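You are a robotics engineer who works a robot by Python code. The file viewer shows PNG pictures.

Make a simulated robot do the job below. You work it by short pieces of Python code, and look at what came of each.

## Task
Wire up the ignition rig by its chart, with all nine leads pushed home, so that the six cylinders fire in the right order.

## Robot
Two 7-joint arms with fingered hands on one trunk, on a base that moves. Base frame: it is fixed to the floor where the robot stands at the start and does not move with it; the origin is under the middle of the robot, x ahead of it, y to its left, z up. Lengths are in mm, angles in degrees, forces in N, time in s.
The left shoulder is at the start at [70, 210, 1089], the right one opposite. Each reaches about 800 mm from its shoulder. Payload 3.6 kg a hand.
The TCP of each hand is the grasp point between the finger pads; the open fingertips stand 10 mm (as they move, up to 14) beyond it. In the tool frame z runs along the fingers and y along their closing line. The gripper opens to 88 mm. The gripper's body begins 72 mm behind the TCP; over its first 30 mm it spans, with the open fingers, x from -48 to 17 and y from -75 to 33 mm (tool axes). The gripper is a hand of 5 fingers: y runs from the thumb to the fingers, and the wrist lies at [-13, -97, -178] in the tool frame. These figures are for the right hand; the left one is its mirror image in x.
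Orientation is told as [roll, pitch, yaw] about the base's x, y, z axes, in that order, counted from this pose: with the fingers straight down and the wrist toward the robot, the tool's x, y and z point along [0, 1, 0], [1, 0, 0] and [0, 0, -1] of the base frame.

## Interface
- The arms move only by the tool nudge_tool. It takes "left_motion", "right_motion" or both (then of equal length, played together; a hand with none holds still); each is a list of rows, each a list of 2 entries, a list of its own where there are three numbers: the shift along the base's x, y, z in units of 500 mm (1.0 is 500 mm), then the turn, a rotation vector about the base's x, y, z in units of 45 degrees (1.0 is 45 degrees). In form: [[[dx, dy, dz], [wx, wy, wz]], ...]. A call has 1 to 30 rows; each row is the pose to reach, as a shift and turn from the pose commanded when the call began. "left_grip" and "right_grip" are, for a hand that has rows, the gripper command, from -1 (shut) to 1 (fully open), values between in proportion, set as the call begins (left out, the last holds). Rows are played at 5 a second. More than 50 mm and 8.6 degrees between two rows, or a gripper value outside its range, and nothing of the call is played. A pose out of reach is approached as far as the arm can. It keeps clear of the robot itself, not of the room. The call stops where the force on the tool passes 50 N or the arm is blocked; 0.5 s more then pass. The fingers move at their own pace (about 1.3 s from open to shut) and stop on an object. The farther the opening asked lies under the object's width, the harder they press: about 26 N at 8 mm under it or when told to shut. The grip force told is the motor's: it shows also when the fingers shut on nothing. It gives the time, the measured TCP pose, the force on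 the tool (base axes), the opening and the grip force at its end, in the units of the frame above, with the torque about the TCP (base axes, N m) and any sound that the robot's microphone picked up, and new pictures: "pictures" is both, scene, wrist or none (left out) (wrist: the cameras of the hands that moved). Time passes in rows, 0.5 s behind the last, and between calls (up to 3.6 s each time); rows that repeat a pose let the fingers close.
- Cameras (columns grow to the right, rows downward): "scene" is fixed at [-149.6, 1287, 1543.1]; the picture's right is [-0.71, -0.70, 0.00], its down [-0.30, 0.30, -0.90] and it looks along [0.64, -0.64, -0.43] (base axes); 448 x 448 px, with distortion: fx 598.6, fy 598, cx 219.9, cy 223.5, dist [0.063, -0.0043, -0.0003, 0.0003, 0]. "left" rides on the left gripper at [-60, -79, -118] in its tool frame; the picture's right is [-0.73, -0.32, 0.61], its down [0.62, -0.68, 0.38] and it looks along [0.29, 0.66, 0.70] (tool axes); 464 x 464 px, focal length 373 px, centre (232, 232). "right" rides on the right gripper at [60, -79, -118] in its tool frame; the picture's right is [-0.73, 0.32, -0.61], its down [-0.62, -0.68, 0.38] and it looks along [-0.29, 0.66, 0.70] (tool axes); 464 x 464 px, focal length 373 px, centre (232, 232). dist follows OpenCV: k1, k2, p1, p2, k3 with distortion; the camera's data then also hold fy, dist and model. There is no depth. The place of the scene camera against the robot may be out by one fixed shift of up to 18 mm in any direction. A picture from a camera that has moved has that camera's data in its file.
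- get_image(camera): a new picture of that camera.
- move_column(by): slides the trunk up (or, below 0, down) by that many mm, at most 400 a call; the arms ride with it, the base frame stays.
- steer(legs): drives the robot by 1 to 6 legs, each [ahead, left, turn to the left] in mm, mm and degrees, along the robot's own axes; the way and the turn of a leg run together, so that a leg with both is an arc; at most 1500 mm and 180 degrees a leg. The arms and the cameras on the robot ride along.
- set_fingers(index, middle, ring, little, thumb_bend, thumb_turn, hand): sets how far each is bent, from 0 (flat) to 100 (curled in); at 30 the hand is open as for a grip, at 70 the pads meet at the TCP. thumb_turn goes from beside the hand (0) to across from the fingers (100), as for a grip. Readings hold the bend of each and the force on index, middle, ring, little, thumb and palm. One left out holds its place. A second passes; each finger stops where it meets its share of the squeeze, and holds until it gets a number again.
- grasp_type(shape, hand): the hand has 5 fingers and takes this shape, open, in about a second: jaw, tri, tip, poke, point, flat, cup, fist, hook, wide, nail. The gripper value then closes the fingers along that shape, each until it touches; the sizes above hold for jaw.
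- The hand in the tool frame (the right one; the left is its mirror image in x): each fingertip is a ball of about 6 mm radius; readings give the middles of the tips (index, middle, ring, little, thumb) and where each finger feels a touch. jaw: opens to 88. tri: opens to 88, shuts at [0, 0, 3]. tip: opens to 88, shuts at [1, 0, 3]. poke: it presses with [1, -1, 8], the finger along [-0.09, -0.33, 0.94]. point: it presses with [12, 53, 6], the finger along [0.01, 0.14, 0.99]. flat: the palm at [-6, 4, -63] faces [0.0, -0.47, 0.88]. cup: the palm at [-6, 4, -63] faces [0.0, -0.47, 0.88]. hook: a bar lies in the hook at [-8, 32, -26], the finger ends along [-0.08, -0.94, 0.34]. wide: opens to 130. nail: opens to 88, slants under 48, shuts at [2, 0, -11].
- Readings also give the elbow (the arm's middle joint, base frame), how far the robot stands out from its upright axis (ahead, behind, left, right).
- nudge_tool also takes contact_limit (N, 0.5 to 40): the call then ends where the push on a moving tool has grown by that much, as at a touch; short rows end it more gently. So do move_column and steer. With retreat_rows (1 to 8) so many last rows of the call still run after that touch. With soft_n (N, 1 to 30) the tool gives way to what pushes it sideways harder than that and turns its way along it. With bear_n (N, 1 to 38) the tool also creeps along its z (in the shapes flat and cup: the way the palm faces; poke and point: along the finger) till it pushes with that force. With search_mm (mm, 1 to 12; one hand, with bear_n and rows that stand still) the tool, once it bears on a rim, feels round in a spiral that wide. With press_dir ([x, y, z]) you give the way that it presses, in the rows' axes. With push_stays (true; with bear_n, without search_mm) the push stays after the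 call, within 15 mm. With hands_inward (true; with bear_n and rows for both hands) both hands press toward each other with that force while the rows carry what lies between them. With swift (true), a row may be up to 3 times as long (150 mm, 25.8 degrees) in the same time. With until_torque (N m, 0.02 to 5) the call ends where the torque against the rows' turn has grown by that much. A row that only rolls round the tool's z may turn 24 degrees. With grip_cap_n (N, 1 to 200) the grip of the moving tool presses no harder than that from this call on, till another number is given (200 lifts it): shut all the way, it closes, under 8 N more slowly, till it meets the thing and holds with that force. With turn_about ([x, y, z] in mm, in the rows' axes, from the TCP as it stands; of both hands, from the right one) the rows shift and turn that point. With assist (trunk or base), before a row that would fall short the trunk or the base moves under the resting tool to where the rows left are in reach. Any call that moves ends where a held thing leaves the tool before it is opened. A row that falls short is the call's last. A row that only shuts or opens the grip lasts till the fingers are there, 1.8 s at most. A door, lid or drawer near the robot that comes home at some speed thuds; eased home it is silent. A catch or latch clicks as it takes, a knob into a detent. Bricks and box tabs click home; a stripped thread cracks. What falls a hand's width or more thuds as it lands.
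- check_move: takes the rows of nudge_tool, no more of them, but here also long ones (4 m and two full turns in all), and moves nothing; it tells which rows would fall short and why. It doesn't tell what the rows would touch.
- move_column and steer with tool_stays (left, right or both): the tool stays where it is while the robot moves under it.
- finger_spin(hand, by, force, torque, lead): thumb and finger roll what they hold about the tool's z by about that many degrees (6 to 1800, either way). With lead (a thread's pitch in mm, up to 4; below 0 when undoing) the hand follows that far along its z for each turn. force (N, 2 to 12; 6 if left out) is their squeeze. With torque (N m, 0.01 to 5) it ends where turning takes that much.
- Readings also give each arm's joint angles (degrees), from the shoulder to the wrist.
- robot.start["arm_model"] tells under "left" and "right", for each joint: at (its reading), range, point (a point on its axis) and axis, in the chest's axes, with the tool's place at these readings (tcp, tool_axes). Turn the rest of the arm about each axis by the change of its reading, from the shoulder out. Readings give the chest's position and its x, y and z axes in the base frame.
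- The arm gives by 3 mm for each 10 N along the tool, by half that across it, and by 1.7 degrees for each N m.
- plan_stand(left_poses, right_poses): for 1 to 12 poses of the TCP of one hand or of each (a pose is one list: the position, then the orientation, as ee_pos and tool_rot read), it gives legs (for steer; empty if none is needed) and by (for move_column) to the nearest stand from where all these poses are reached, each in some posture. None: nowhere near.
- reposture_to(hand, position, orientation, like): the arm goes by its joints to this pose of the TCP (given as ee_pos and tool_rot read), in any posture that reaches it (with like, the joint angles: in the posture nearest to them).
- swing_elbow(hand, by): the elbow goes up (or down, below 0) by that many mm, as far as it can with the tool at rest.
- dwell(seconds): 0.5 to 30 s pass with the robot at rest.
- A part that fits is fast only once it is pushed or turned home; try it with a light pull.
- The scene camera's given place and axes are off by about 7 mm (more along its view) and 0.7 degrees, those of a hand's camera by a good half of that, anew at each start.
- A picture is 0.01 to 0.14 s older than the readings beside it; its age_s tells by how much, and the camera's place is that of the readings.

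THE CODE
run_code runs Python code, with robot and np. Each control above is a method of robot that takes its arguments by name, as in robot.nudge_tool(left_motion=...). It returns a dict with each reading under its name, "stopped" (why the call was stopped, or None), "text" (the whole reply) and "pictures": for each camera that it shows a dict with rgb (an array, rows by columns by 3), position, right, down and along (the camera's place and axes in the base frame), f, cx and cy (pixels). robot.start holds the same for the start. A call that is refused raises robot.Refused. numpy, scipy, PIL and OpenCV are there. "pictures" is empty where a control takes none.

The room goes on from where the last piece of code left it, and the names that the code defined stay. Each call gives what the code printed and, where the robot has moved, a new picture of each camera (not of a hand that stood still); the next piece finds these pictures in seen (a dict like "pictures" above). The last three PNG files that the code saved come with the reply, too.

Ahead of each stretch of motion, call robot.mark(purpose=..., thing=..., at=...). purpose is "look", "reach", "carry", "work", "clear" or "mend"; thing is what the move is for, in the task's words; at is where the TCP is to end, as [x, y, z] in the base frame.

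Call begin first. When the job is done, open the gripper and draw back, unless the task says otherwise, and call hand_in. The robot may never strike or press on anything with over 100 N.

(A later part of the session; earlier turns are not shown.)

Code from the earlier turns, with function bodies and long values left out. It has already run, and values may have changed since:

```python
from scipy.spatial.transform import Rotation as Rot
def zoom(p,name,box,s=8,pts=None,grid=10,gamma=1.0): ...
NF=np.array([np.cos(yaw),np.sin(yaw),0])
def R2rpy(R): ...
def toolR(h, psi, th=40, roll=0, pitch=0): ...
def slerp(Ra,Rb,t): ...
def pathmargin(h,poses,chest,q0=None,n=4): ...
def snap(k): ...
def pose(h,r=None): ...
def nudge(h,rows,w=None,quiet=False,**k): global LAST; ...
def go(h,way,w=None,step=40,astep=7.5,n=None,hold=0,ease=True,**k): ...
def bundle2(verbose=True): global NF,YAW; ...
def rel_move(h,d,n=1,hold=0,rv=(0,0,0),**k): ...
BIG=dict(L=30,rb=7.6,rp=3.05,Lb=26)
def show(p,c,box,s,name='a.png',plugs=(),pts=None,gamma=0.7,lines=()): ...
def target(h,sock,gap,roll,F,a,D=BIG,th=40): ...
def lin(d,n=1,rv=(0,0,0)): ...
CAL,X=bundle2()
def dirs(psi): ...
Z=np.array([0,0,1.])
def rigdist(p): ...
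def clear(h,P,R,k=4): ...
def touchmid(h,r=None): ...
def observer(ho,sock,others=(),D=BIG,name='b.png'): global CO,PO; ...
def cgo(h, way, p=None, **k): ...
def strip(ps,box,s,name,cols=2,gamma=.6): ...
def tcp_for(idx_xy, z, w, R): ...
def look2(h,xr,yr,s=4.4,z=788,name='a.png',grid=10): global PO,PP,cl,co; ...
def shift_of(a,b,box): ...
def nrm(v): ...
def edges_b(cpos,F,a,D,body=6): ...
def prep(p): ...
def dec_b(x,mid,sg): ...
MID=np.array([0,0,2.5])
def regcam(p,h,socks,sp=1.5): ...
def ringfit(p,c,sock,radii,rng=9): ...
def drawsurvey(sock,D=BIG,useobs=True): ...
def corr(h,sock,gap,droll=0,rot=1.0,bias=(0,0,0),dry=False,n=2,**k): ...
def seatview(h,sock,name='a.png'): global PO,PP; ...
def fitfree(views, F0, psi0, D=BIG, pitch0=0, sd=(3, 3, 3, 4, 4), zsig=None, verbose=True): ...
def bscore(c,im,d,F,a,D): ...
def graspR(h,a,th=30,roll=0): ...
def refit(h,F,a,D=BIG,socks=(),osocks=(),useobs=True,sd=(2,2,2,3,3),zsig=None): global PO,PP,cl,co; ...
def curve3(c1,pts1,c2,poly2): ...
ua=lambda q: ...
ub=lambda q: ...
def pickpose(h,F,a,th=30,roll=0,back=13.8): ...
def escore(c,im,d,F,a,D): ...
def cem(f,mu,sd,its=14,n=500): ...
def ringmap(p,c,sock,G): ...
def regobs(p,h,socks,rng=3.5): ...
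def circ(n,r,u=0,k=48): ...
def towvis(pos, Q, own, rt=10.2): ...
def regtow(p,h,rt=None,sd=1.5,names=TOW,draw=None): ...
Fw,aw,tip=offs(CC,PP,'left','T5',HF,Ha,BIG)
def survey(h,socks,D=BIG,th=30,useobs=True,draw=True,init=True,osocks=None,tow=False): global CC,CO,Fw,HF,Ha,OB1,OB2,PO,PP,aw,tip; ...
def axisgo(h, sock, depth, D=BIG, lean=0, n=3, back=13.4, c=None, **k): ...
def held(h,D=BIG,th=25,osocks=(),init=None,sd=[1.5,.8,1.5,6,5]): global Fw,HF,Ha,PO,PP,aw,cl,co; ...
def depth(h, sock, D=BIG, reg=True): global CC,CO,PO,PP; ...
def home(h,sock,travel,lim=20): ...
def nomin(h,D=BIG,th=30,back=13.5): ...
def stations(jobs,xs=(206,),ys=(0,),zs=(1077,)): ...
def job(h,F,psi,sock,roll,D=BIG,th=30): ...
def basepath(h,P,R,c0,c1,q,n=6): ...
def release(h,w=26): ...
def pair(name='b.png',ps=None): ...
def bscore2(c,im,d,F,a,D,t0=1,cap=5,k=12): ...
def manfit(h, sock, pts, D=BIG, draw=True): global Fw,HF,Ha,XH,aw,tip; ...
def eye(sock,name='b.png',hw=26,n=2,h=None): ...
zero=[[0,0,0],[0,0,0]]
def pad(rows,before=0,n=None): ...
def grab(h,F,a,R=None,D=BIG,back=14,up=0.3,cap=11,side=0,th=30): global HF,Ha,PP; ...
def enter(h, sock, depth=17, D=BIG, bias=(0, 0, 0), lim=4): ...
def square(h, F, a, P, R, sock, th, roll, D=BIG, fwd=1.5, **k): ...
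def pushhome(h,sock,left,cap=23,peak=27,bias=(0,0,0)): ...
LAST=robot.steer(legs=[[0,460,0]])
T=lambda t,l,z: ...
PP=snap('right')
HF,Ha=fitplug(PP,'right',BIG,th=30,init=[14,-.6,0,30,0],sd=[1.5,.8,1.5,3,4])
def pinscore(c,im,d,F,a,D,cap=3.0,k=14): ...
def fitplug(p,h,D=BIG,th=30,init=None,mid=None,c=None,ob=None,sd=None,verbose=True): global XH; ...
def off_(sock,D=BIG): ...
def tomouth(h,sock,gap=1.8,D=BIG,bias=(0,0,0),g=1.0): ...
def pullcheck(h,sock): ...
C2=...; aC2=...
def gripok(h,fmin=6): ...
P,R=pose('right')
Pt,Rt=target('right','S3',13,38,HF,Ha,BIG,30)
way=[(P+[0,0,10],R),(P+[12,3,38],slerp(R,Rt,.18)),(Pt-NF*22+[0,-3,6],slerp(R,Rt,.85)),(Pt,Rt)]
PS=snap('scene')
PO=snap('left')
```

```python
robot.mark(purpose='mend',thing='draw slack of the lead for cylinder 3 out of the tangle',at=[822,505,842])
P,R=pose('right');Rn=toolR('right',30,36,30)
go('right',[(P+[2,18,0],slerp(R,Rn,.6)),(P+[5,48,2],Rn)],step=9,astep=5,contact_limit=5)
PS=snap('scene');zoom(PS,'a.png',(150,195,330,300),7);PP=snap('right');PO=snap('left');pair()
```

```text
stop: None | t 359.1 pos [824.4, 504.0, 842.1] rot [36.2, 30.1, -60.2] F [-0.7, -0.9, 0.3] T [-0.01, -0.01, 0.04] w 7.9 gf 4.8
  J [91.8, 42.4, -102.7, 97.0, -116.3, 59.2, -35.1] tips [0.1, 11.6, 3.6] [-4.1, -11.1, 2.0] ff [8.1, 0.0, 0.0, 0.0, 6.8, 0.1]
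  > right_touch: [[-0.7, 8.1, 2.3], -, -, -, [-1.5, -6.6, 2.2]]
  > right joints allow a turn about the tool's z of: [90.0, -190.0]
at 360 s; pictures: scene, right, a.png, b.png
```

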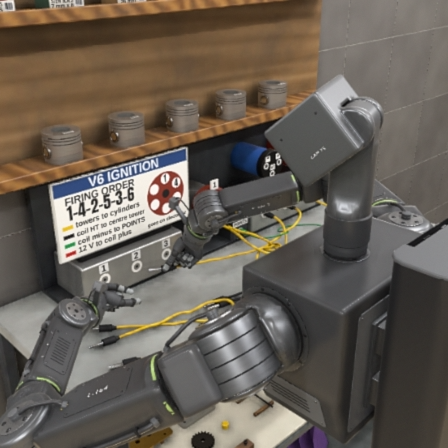

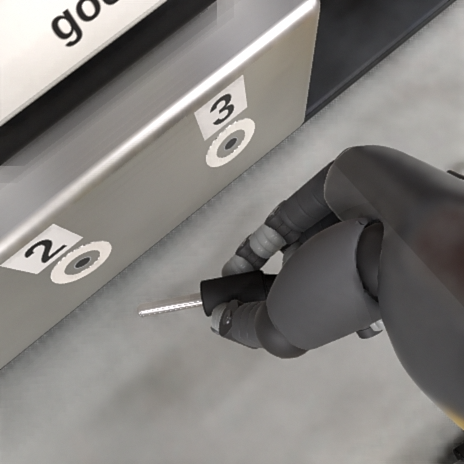

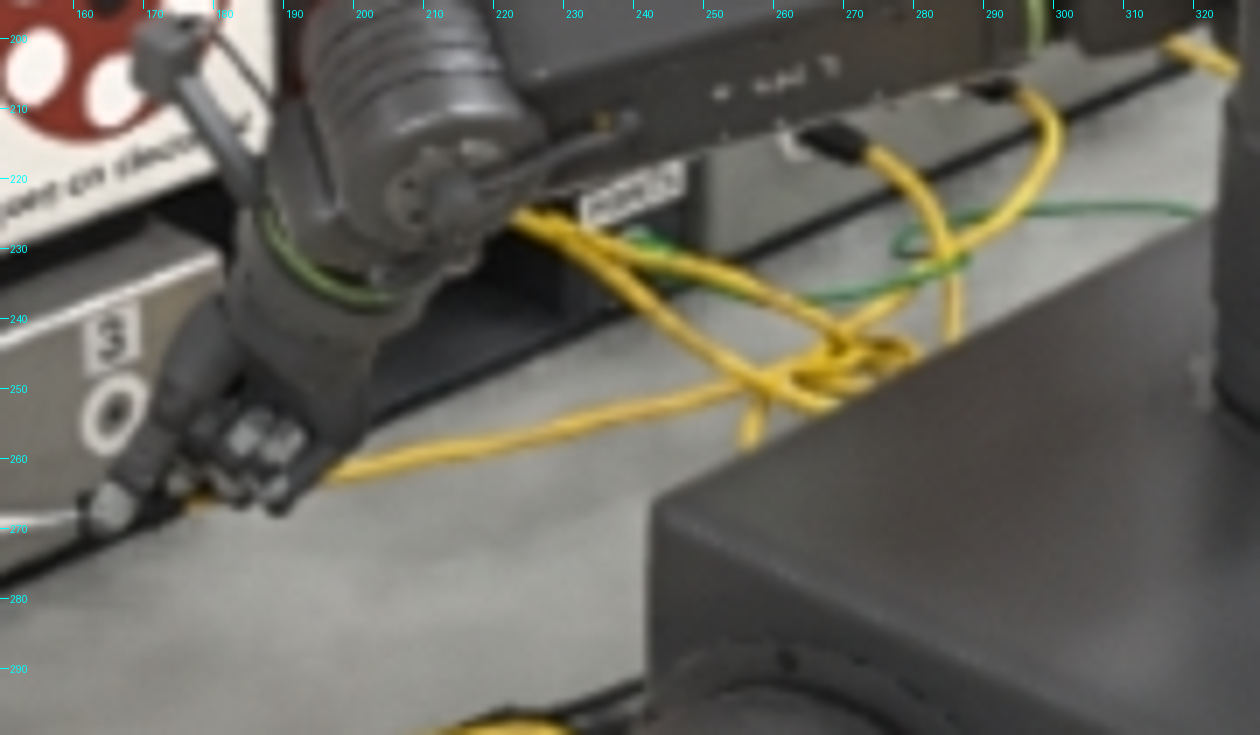

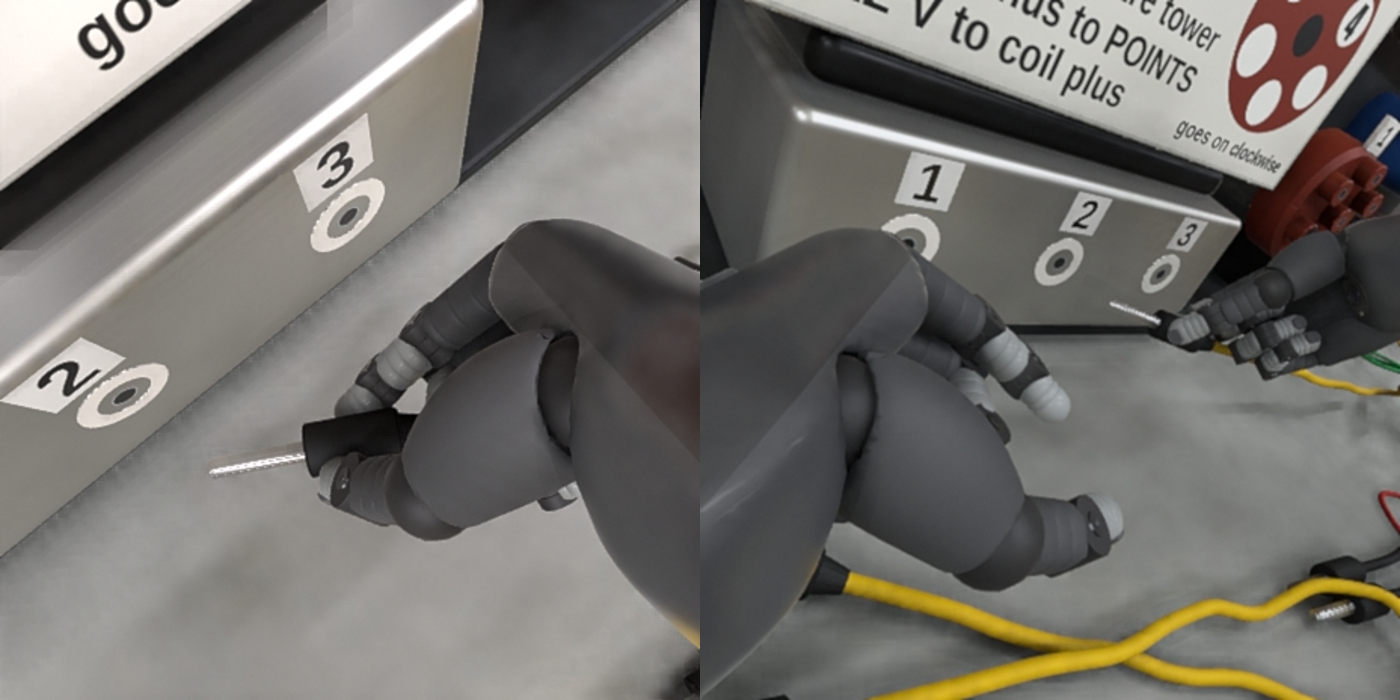

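```python
held('right',BIG,th=38,osocks=['S3','S2'],init=[12,-1.5,2,40,-26],sd=[1.5,.8,1.5,6,5])
P,R=pose('right');ch=np.array(LAST['chest position'])
for roll in(30,45,55):
    Pt,Rt=target('right','S3',14,roll,HF,Ha,BIG,38);print(roll,Pt.round(),np.round(R2rpy(Rt)),clear('right',Pt+NF*32,Rt,3),[(round(m[0]),m[1]) for m in pathmargin('right',[(P,R),(Pt,Rt),(Pt+NF*32,Rt)],ch,LAST['right_joint angles'])][1:])
```

```text
left joint shift [2.2 0.2] {'S3': np.float64(1.65), 'S2': np.float64(1.77)}
plug fit [behind,dy,dn,tilt,yaw] [ 10.6  -2.1   1.5  57.3 -18.4] score [159.0, 159.0, 159.0]
30 [821. 458. 840.] [  46.   31. -114.] [(32, 'th2', 'bankL'), (42, 'pip1', 'bankL'), (42, 'pip4', 'table')] [(7, array([ 108.,   23., -130.,   95., -111.,   74.,   38.])), (8, array([ 105.,   21., -127.,   86., -111.,   73.,   32.]))]
45 [821. 457. 839.] [  38.   45. -119.] [(32, 'th2', 'bankL'), (39, 'pip2', 'table'), (40, 'pip3', 'table')] [(12, array([ 102.,   35., -118.,   98., -114.,   69.,   36.])), (14, array([ 100.,   32., -116.,   89., -113.,   67.,   30.]))]
55 [821. 457. 839.] [  30.   54. -125.] [(32, 'th2', 'bankL'), (35, 'pip2', 'table'), (39, 'pip3', 'table')] [(16, array([  96.,   42., -110.,  100., -115.,   65.,   33.])), (18, array([  95.,   38., -108.,   91., -112.,   63.,   28.]))]
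at 363 s; pictures: a.png
```

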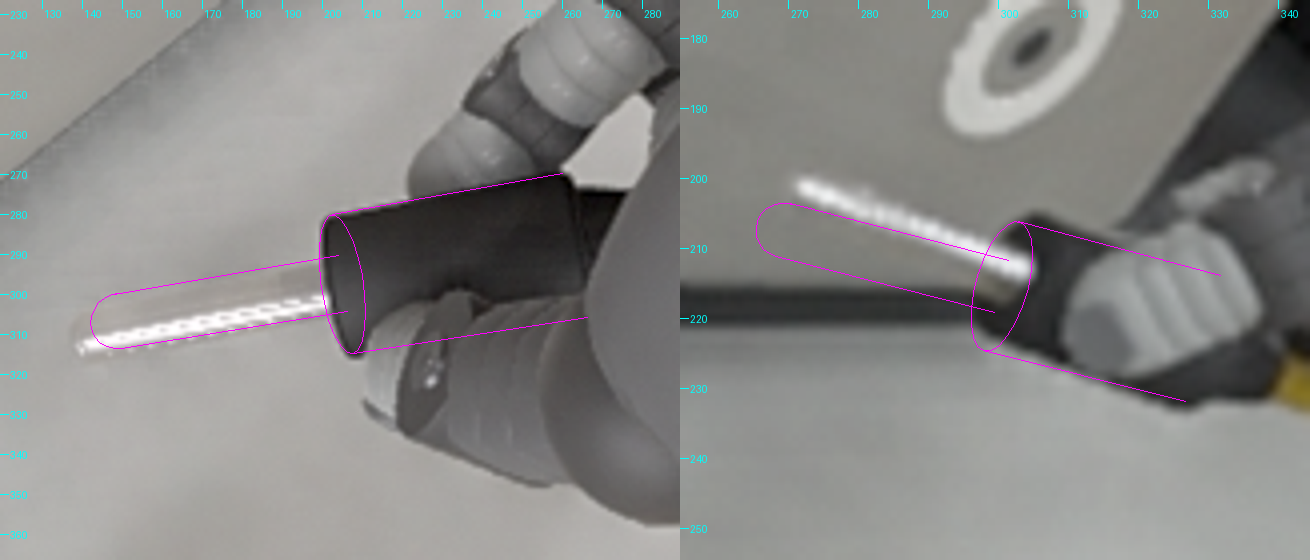

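```python
XH=np.array([11,-1.8,1.8,46,-23]);F_,a_=dec_b(XH[None],MID,1);HF,Ha=F_[0],a_[0]
Pt,Rt=target('right','S3',11,45,HF,Ha,BIG,38);print(np.round(R2rpy(Rt)),clear('right',Pt+NF*32,Rt,3))
robot.mark(purpose='carry',thing='yellow lead for cylinder 3, second plug to socket 3',at=Pt.round().tolist())
cgo('right',[(Pt+[-8,18,1],slerp(R,Rt,.6)),(Pt,Rt)],p=PP,step=20,astep=7)
survey('right',['S3'],BIG,th=44,osocks=['S3','S2'])
```

```text
[  24.   42. -124.] [(22, 'th2', 'bankL'), (34, 'cam', 'chart'), (35, 'th1', 'bankL')]
stop: None | t 366.0 pos [824.1, 457.9, 842.5] rot [23.3, 41.9, -123.9] F [-0.4, -0.2, -0.6] T [-0.01, 0.04, 0.07] w 5.1 gf 5.9
  J [102.1, 35.7, -114.8, 91.6, -99.9, 69.6, 17.7] tips [0.4, 11.4, 5.3] [-5.2, -10.4, 2.2] ff [7.3, 0.0, 0.1, 0.0, 6.9, 0.1]
  > right_touch: [[-0.5, 7.2, 4.0], -, -, -, [-3.0, -7.4, 2.9]]
  > right joints allow a turn about the tool's z of: [300.0, -80.0]
right S3 [-2.8  0.5] 1.75; cam shift [-1.1  0.  -0.4] [-0.    0.02  0.  ] res 0.1
left joint shift [ 1.3  -0.25] {'S3': np.float64(1.67), 'S2': np.float64(1.81)}
plug fit [behind,dy,dn,tilt,yaw] [ 11.3  -1.9   2.7  54.3 -28.6] score [76.4]
tip rel socket: in -12.2 left 7.6 up 1.0 | axis yaw 9.6 pitch -0.9
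plug fit [behind,dy,dn,tilt,yaw] [ 11.2  -1.7   2.9  55.8 -25.5] score [147.6, 147.8, 147.8]
tip rel socket: in -12.4 left 7.0 up -1.5 | axis yaw 8.6 pitch -4.1
at 366 s; pictures: scene, right, a.png
```

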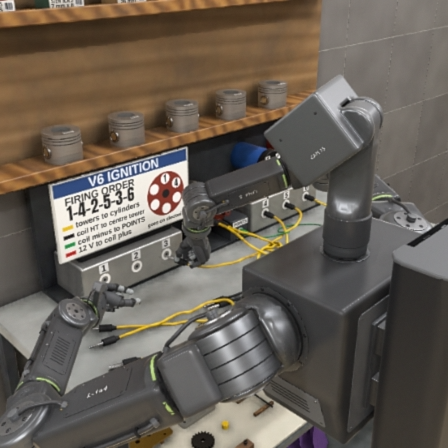

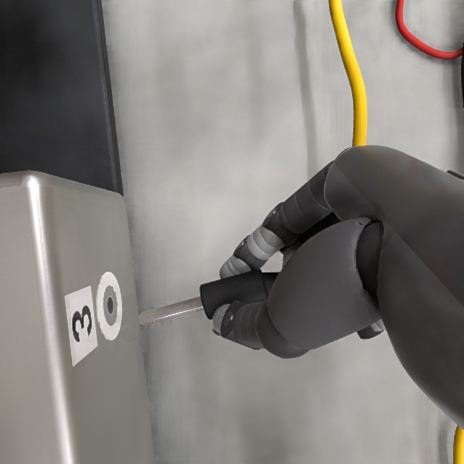

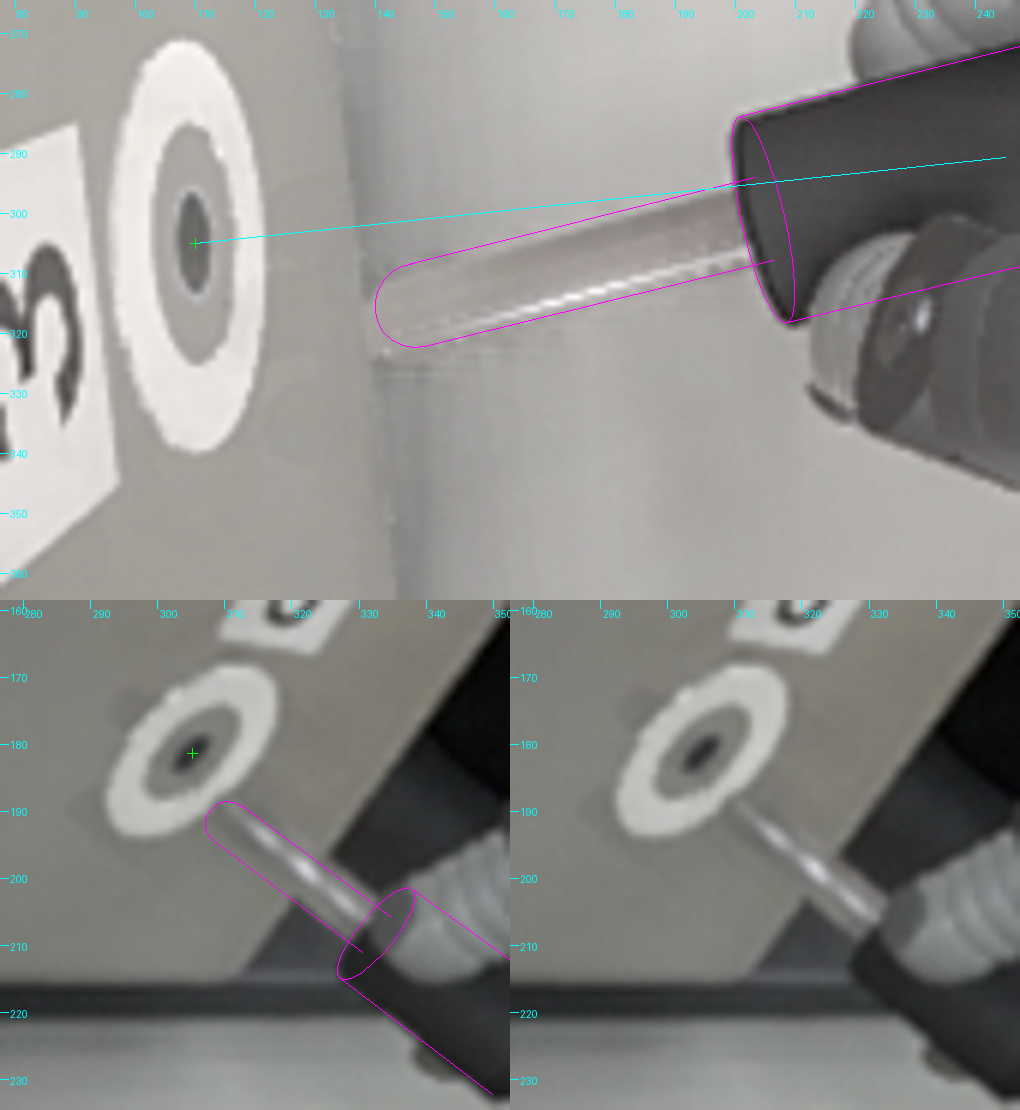

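```python
survey('right',['S3'],BIG,th=54,osocks=['S3','S2'],draw=False)
tomouth('right','S3',gap=2.0,bias=(0,0,-.5))
survey('right',['S3'],BIG,th=54,osocks=['S3','S2']);eye('S3')
```

```text
right S3 [-2.8  0.5] 1.74; cam shift [-1.1  0.  -0.4] [-0.    0.02  0.  ] res 0.1
left joint shift [ 1.25 -0.15] {'S3': np.float64(1.66), 'S2': np.float64(1.81)}
plug fit [behind,dy,dn,tilt,yaw] [ 12.   -1.2   2.9  70.5 -12.5] score [82.7]
tip rel socket: in -16.0 left 8.8 up -14.8 | axis yaw 11.4 pitch -22.8
plug fit [behind,dy,dn,tilt,yaw] [17.2  1.6  4.8 80.8 -2.5] score [164.3, 162.4, 164.3]
tip rel socket: in -20.1 left 10.8 up -29.0 | axis yaw 13.0 pitch -36.6
stop: None | t 367.0 pos [838.9, 447.3, 870.7] rot [23.3, 41.8, -123.8] F [-4.8, -0.8, -0.4] T [0.0, 0.06, 0.11] w 6.0 gf 9.1
  J [104.5, 35.2, -114.6, 87.2, -96.1, 70.6, 12.3] tips [-0.5, 10.7, 3.7] [-6.4, -11.2, 1.8] ff [10.0, 0.0, 0.1, 0.0, 8.9, 0.0]
  > right_touch: [[-0.1, 9.1, 2.8], -, -, -, [-4.2, -7.6, 3.4]]
  > right joints allow a turn about the tool's z of: [280.0, -90.0]
right S3 [-3.8 -0.9] 1.07; cam shift [-1.7  0.7 -0.3] [0.01 0.03 0.01] res 0.1
left joint shift [ 1.1 -0.2] {'S3': np.float64(1.63), 'S2': np.float64(1.85)}
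plug fit [behind,dy,dn,tilt,yaw] [ 10.1  -1.    3.7  69.9 -18.5] score [72.5]
tip rel socket: in -1.4 left 1.5 up 15.2 | axis yaw 14.7 pitch -17.7
plug fit [behind,dy,dn,tilt,yaw] [ 10.   -1.1   3.8  63.7 -27.5] score [142.7, 142.7, 142.7]
tip rel socket: in 0.4 left 2.2 up 22.4 | axis yaw 15.6 pitch -6.9
at 367 s; pictures: scene, right, a.png, b.png
```

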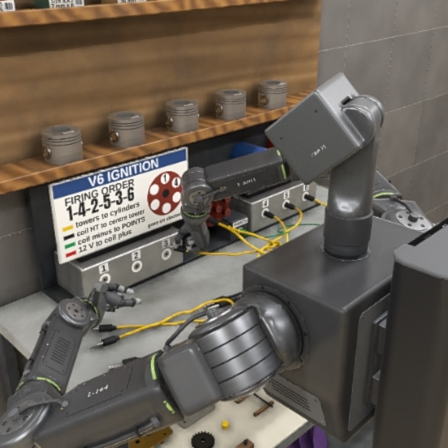

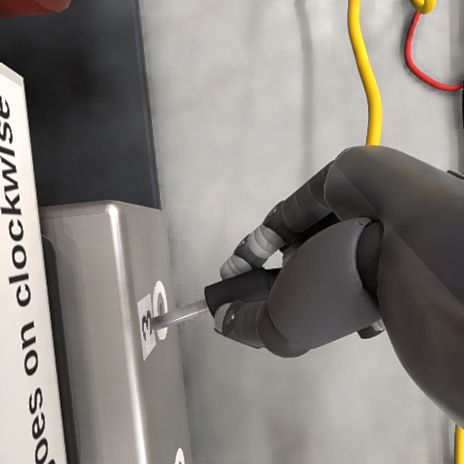

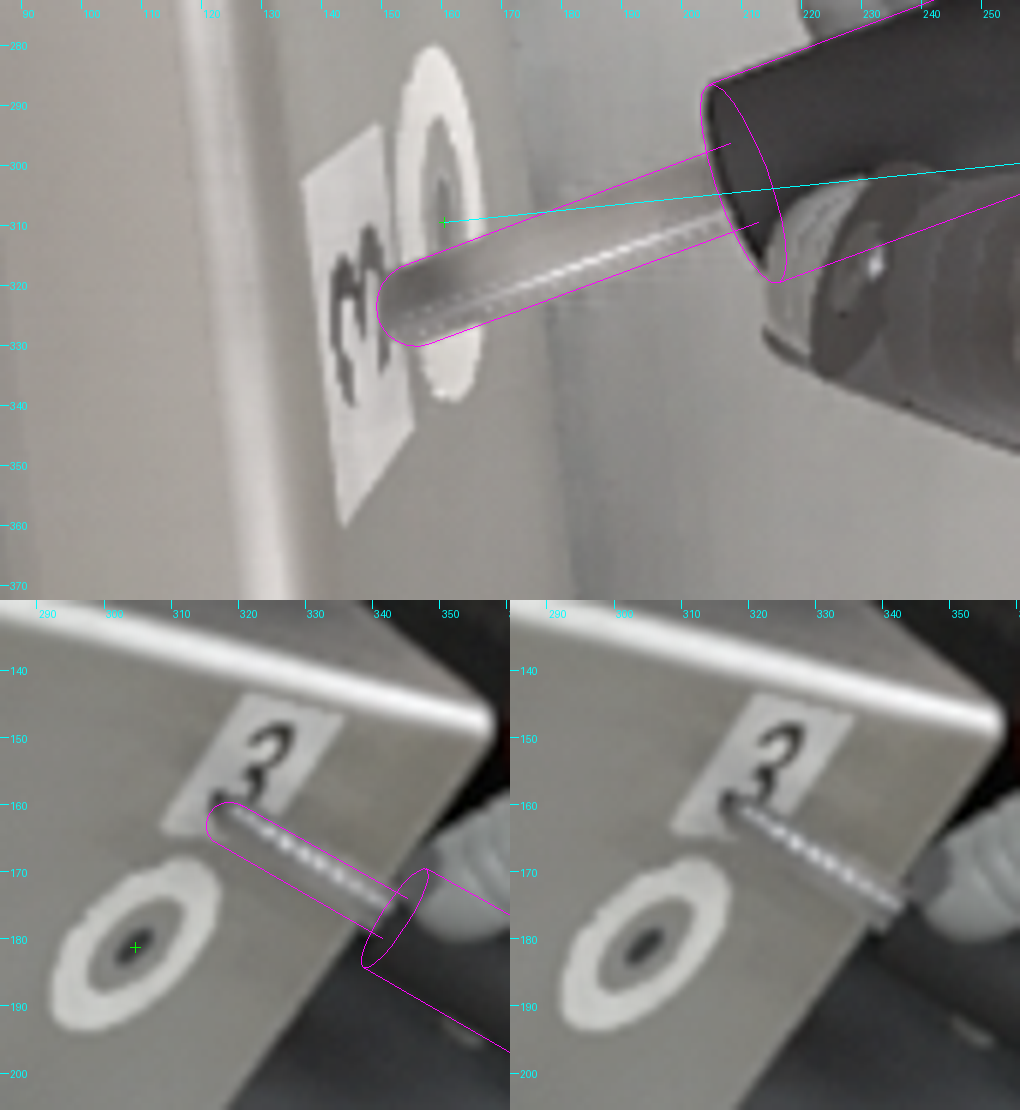

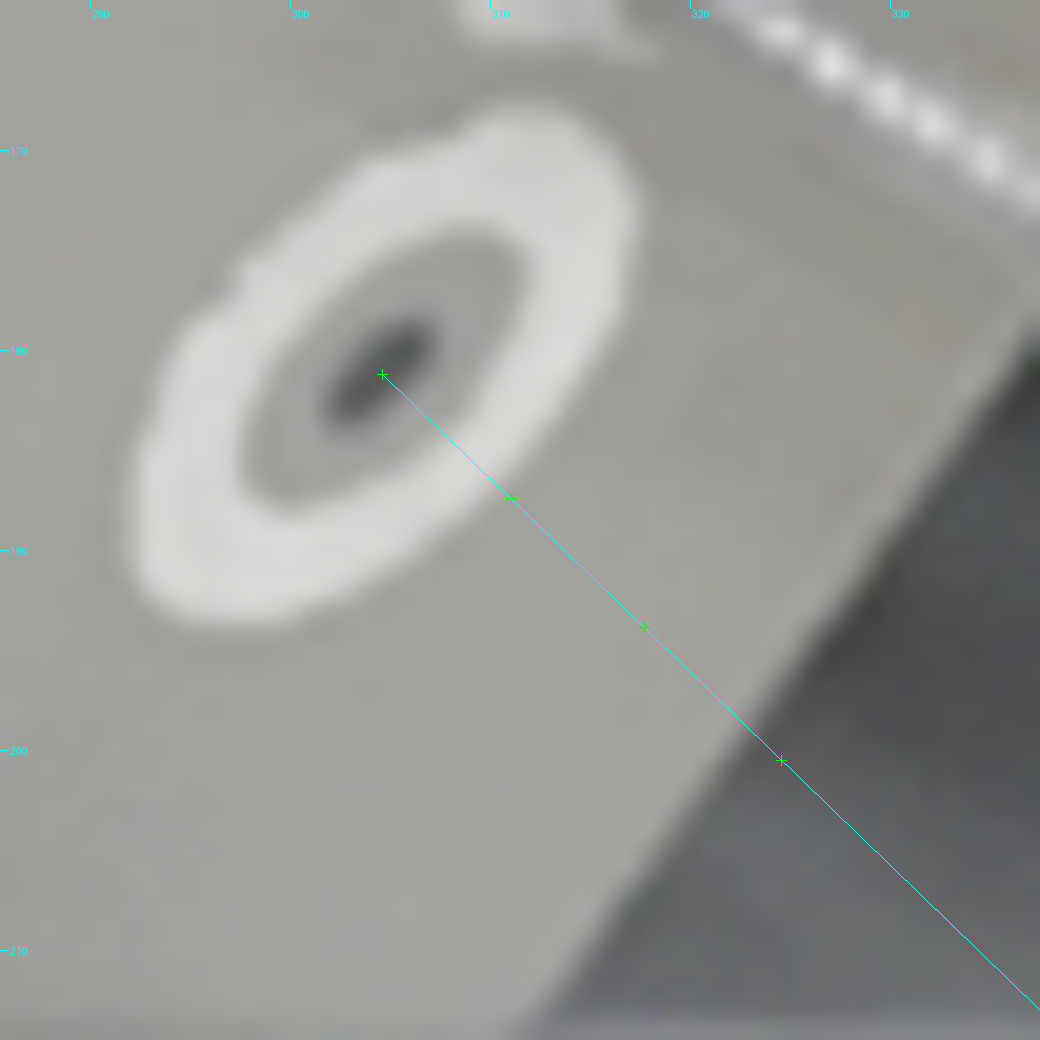

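```python
robot.mark(purpose='mend',thing='bring the yellow plug back down to socket 3',at=[832,448,847])
nudge('right',[[(d/500).tolist(),[0,0,0]] for d in(-NF*5,-NF*6.5-Z*12,-NF*6-Z*23.5)])
survey('right',['S3'],BIG,th=56,osocks=['S3','S2']);eye('S3')
```

```text
stop: None | t 368.2 pos [834.6, 447.2, 848.0] rot [23.5, 41.9, -123.7] F [-0.3, -0.2, -0.7] T [-0.01, -0.03, 0.02] w 4.1 gf 5.1
  J [102.4, 35.7, -115.5, 88.8, -98.8, 68.6, 14.8] tips [0.4, 9.2, 3.8] [-6.7, -11.4, 2.3] ff [8.8, 0.1, 0.0, 0.0, 8.1, 0.0]
  > right_touch: [[-0.7, 7.1, 3.4], -, -, -, [-4.7, -7.3, 3.0]]
  > right joints allow a turn about the tool's z of: [300.0, -80.0]
right S3 [1.1 2.9] 1.60; cam shift [ 0.3 -1.3 -0.2] [-0.02 -0.   -0.01] res 0.1
left joint shift [ 1.35 -0.2 ] {'S3': np.float64(1.49), 'S2': np.float64(1.78)}
plug fit [behind,dy,dn,tilt,yaw] [  8.8  -2.1   4.1  59.7 -25.4] score [81.1]
tip rel socket: in -4.8 left -0.2 up 1.5 | axis yaw 11.3 pitch -6.4
plug fit [behind,dy,dn,tilt,yaw] [  9.3  -1.3   5.   57.9 -26.6] score [140.6, 140.8, 140.5]
tip rel socket: in -4.4 left -0.3 up 1.7 | axis yaw 10.8 pitch -4.4
at 368 s; pictures: scene, right, a.png, b.png
```

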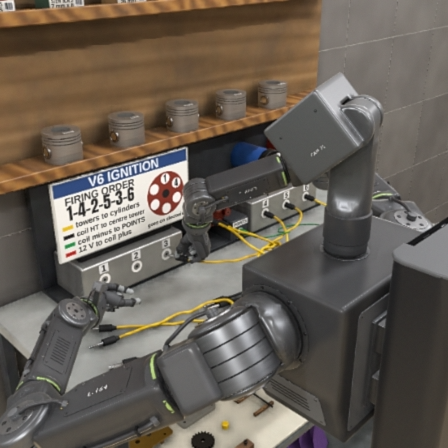

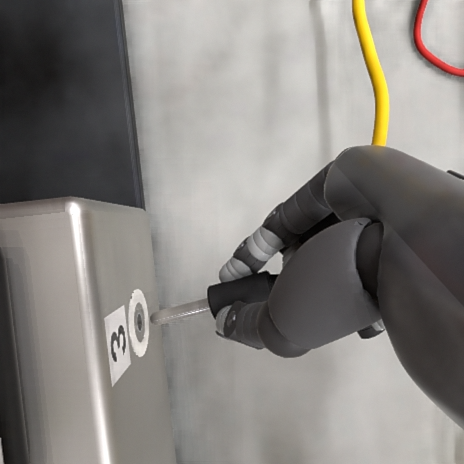

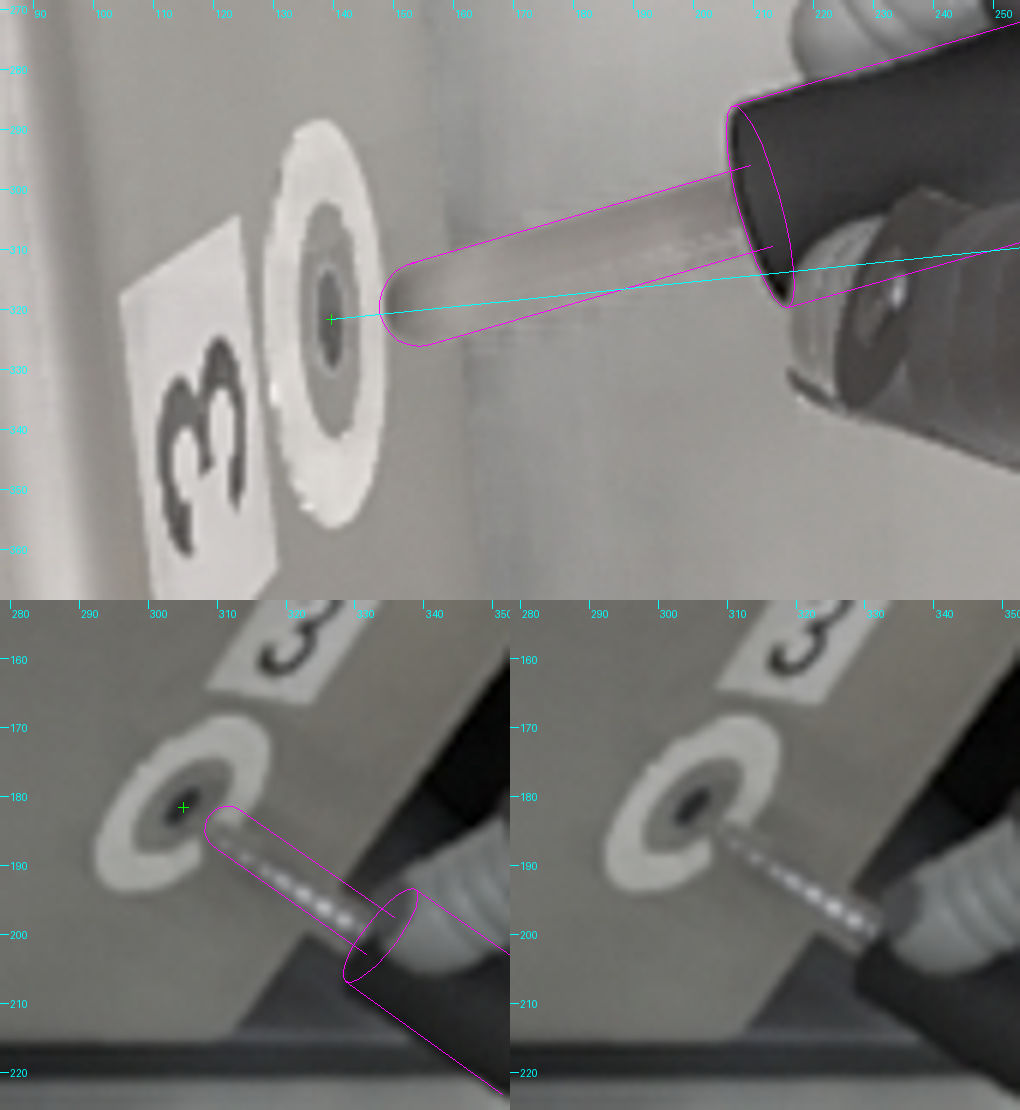

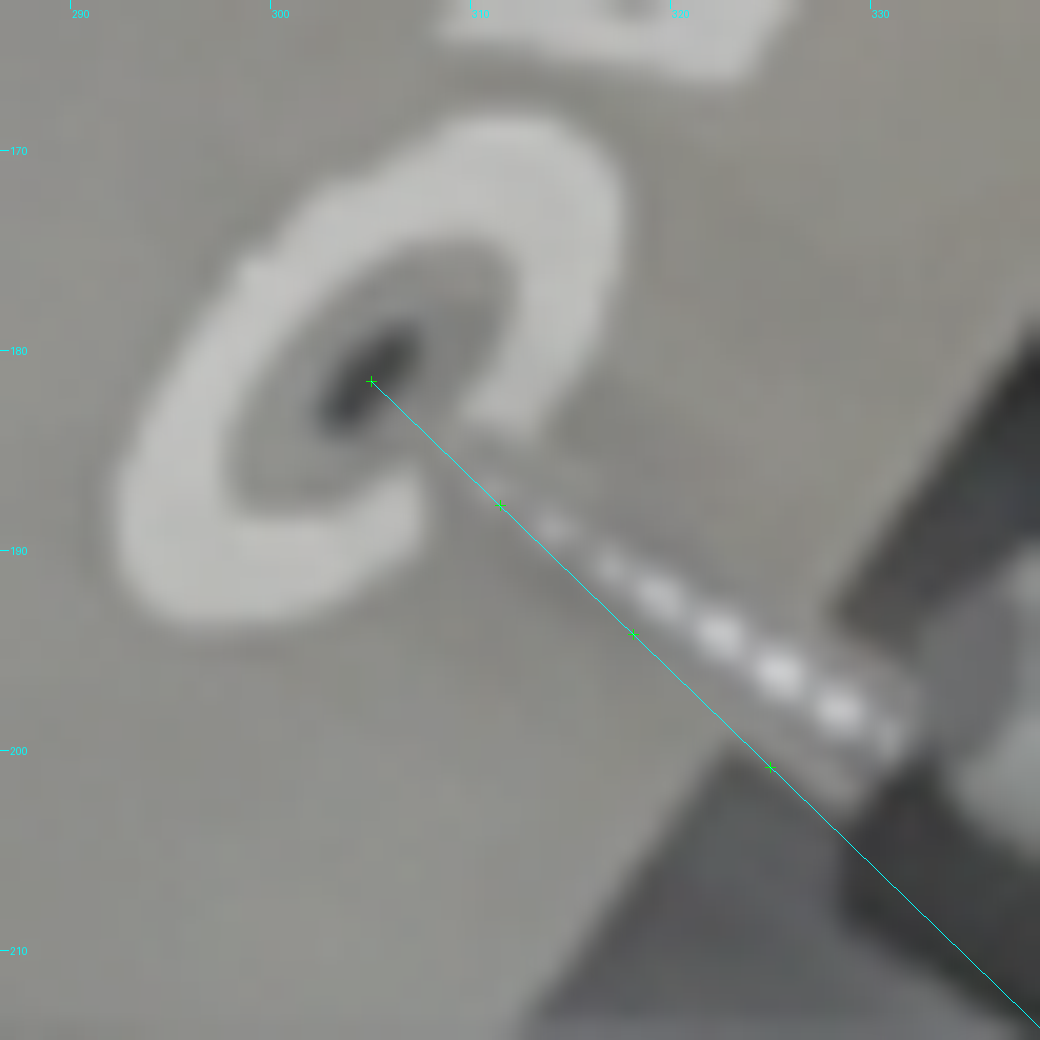

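```python
manfit('right','S3',[(310,186.3),(319.5,192.4),(329.5,199.0)],draw=False)
if off_('S3')<2.2 and 2<-(tip-X['S3'])@NF<7:
    robot.mark(purpose='work',thing='push the yellow plug into socket 3',at=[866,458,842])
    enter('right','S3',18,lim=5.5)
seatview('right','S3')
```

```text
manual fit [ 10.1  -0.4   5.7  59.1 -25.9] 100.8
tip rel socket: in -4.3 left 0.1 up -0.3 | axis yaw 11.2 pitch -5.6
stop: stopped in row 8 (right hand): the force on the tool changed by as much as was asked; the commanded pose now lies on the row's line, as far along as the tool got | t 370.5 pos [848.3, 454.7, 841.1] rot [23.4, 41.8, -123.9] F [-2.1, -1.2, 0.9] T [0.01, 0.04, -0.04] w 2.9 gf 9.6
  J [100.8, 32.9, -114.9, 84.1, -98.1, 68.2, 13.2] tips [11.0, 4.9, 3.6] [-3.7, -9.0, 2.4] ff [7.0, 0.0, 0.0, 0.0, 8.6, 0.0]
  > right_touch: [[8.2, 4.1, 5.2], -, -, -, [-2.1, -5.1, 3.5]]
  > right joints allow a turn about the tool's z of: [300.0, -90.0]
  > stopped in row 8 (right hand): the force on the tool changed by as much as was asked; the commanded pose now lies on the row's line, as far along as the tool got
at 370 s; pictures: scene, right, a.png
```

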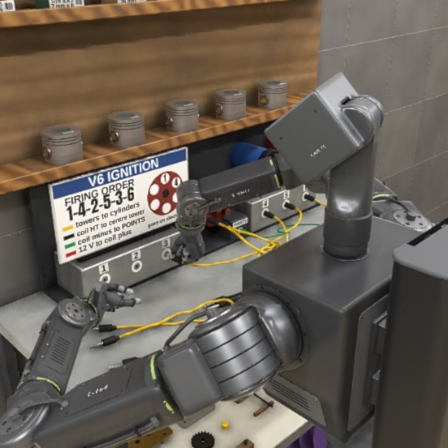

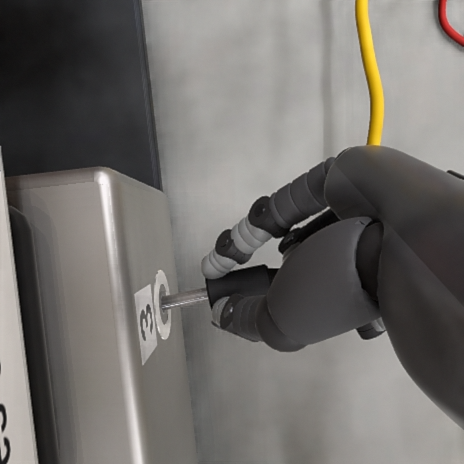

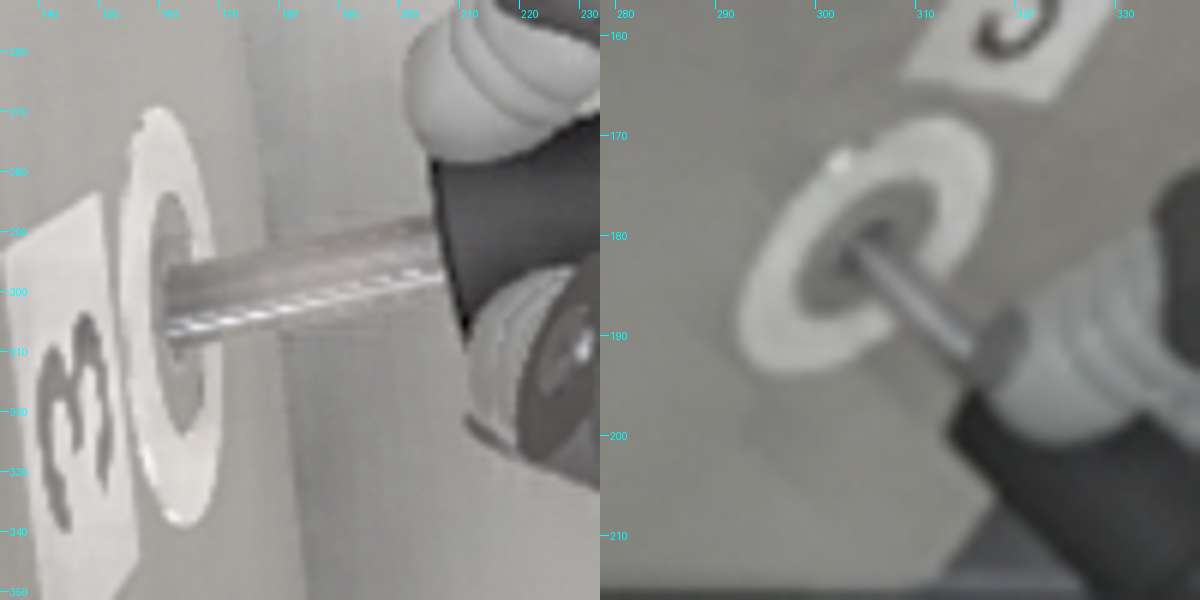

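```python
F,a,P,R=depth('right','S3',d0=9.5,sd=1.5)
```

```text
left joint shift [ 1.2  -0.35] {'S3': np.float64(1.25)}
right S3 [-2.7 -0.1] 1.17; cam shift [-1.1  0.2 -0.2] [0.   0.02 0.  ] res 0.1
depth 9.7 yaw 6.5 pitch 2.0
body centre in tool [-3.6  3.   1.8] axis [ 0.57 -0.48  0.67]
at 370 s; pictures: a.png
```

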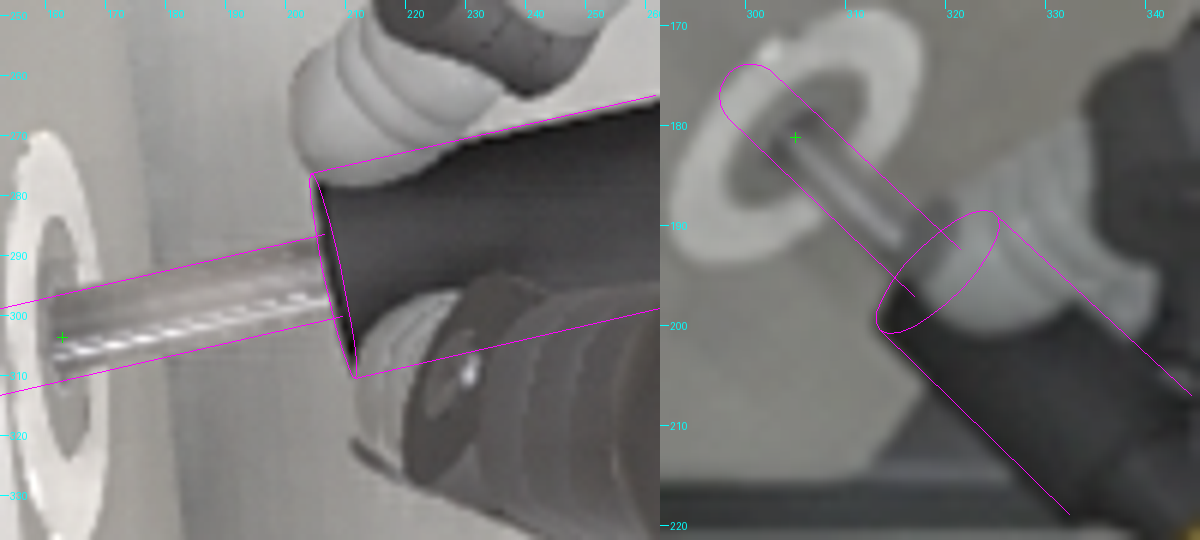

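```python
robot.mark(purpose='mend',thing='firmer pinch on the yellow plug in socket 3',at=[842,456,840])
Rn=toolR('right',YAW+2,33,40);Pn=F-a*15.5-Rn@(MID+[0,-.6,0]);d=Pn-P;rv=np.degrees(Rot.from_matrix(Rn@R.T).as_rotvec());print(d.round(1),rv.round(1))
nudge('right',[zero]*3+lin(d,5,rv),w=25)
F,a,P,R=depth('right','S3',d0=9.5,sd=1.0)
B=R.T@(F-a*15.5-P)-(MID+[0,-.6,0]);print('error in tool',B.round(1))
if np.linalg.norm(B)<4.5:
    rel_move('right',R@B,n=1,hold=3,w=0,grip_cap_n=12)
```

```text
[-5.6 -0.7 -3.2] [-3.9 -6.4 27.2]
stop: None | t 373.2 pos [842.3, 454.3, 838.9] rot [32.7, 40.2, -90.5] F [1.0, -0.1, -0.2] T [-0.01, -0.01, -0.01] w 25.4 gf 0.0
  J [100.7, 40.5, -116.1, 91.9, -106.4, 56.8, -9.6] tips [-0.1, 19.1, 2.4] [0.6, -20.3, 3.1] ff [0.0, 0.0, 0.0, 0.1, 0.0, 0.0]
  > right joints allow a turn about the tool's z of: [320.0, -50.0]
left joint shift [ 1.2 -0.3] {'S3': np.float64(1.56)}
right S3 [-0.6  1.8] 1.72; cam shift [ 0.  -0.7 -0.1] [-0.01 -0.   -0.  ] res 0.0
depth 12.4 yaw 2.8 pitch 3.7
body centre in tool [ 1.5 -2.2  5.5] axis [ 0.86 -0.05  0.51]
error in tool [-0.3 -1.5  2. ]
stop: None | t 375.3 pos [842.9, 457.3, 836.8] rot [32.7, 40.3, -90.5] F [-0.1, -0.5, -1.3] T [0.02, -0.01, 0.01] w 0.1 gf 11.2
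  J [100.6, 40.3, -116.0, 91.8, -106.4, 56.8, -9.5] tips [1.6, 3.7, 3.9] [-2.3, -1.4, 1.3] ff [0.2, 0.0, 0.1, 0.0, 0.1, 0.0]
  > right joints allow a turn about the tool's z of: [320.0, -50.0]
at 375 s; pictures: scene, right, a.png
```

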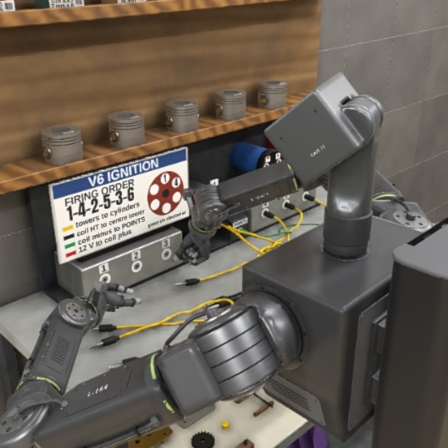

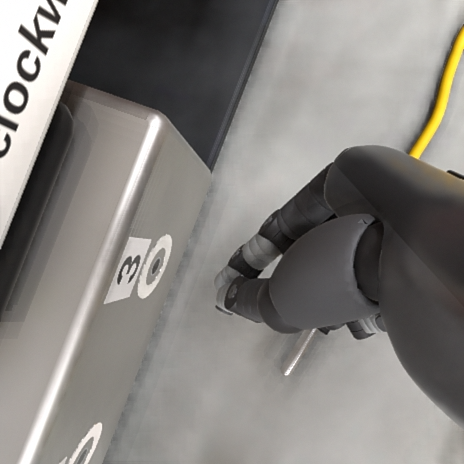

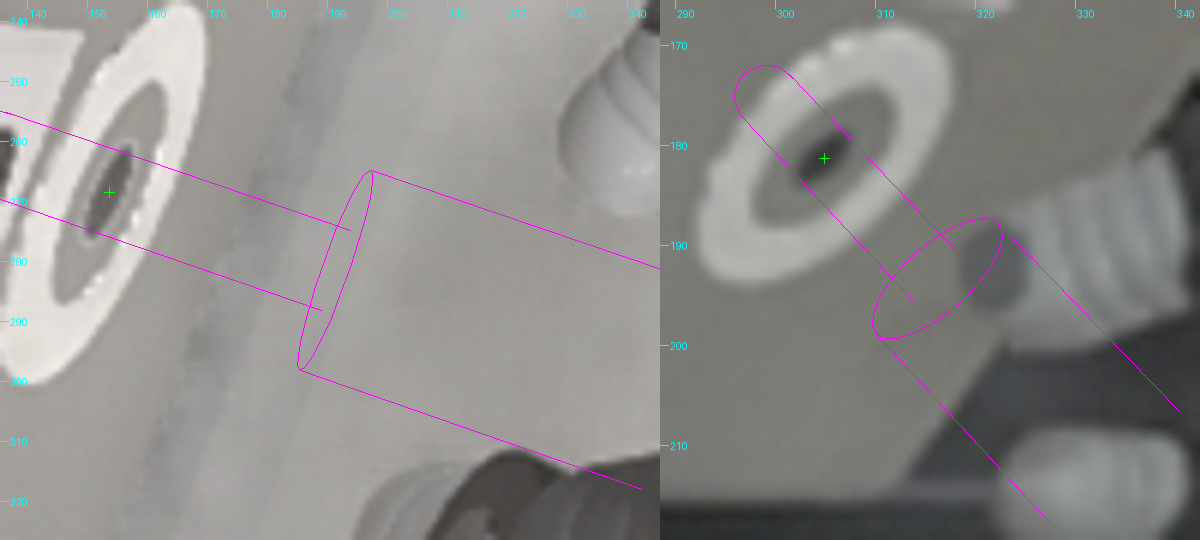

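```python
look2('right',(740,850),(410,540),s=5,z=788.2)
```

```text
at 375 s; pictures: a.png
```

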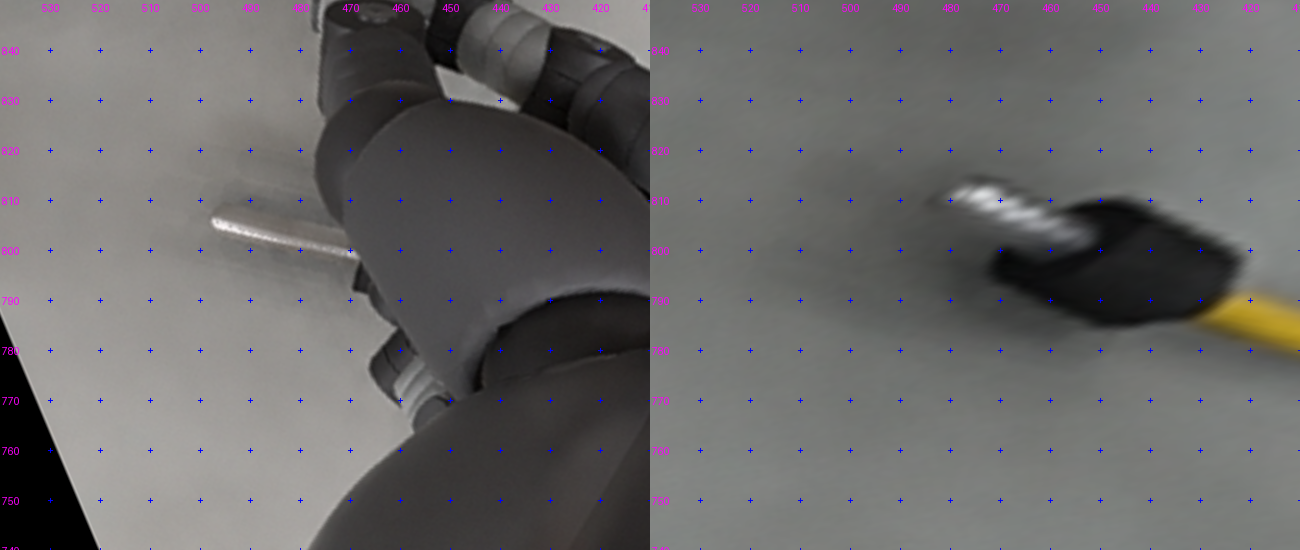

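```python
C2=np.array([799.5,467,788.6]);aC2=dirs(77)[0];Pk,Rk=pickpose('right',C2,aC2,30);P,R=pose('right');print(clear('right',Pk,Rk))
robot.mark(purpose='mend',thing='pick up the dropped yellow plug for socket 3',at=Pk.round().tolist())
cgo('right',[(np.array([808,455,838.]),slerp(R,Rk,.35)),(Pk+[0,0,34],slerp(R,Rk,.9)),(Pk+[0,0,20],Rk)],p=PP,w=24,step=25)
PP=snap('right');PO=snap('left');cl,_=regcam(PP,'right',['S3','S2']);co,_=regobs(PO,'left',['S3','S2'])
F,a=fitfree([(PP,cl),(PO,co)],C2,77,BIG,3,sd=(2,2,1,3,3))
C2,aC2=refit('right',C2,aC2,useobs=False,zsig=.3)
q=co.proj(F);show(PO,co,(q[0]-45,q[1]-35,q[0]+45,q[1]+35),9,'b.png',plugs=[(F,a,BIG)])
```

```text
[(18, 'pip3', 'table'), (18, 'pip4', 'table'), (20, 'pip2', 'table'), (28, 'pip1', 'table')]
stop: None | t 378.6 pos [795.2, 449.8, 814.2] rot [30.1, -0.1, -13.0] F [0.9, -0.6, -0.4] T [-0.03, 0.0, -0.02] w 22.6 gf 0.1
  J [98.8, 53.7, -122.3, 103.6, -135.8, 28.9, -74.9] tips [0.1, 18.3, 3.1] [0.5, -19.2, 3.9] ff [0.0, 0.1, 0.0, 0.0, 0.0, 0.0]
  > right joints allow a turn about the tool's z of: [120.0, -120.0]
right S3 [0.8 4.3] 2.12; S2 [1.2 5. ] 2.13; cam shift [1.1 0.8 1.6] [ 0.06 -0.04 -0.02] res 0.5
left joint shift [ 1.45 -0.25] {'S3': np.float64(1.75), 'S2': np.float64(1.87)}
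plug at [799.8 465.9 791.5  74.5   5.9] score 224.5
plug at [799.2 464.6 788.7  71.8   0.3] score 93.0
body centre in tool [-11.8  -1.7  21.8] axis [0.86 0.09 0.5 ]
at 379 s; pictures: scene, right, a.png, b.png
```

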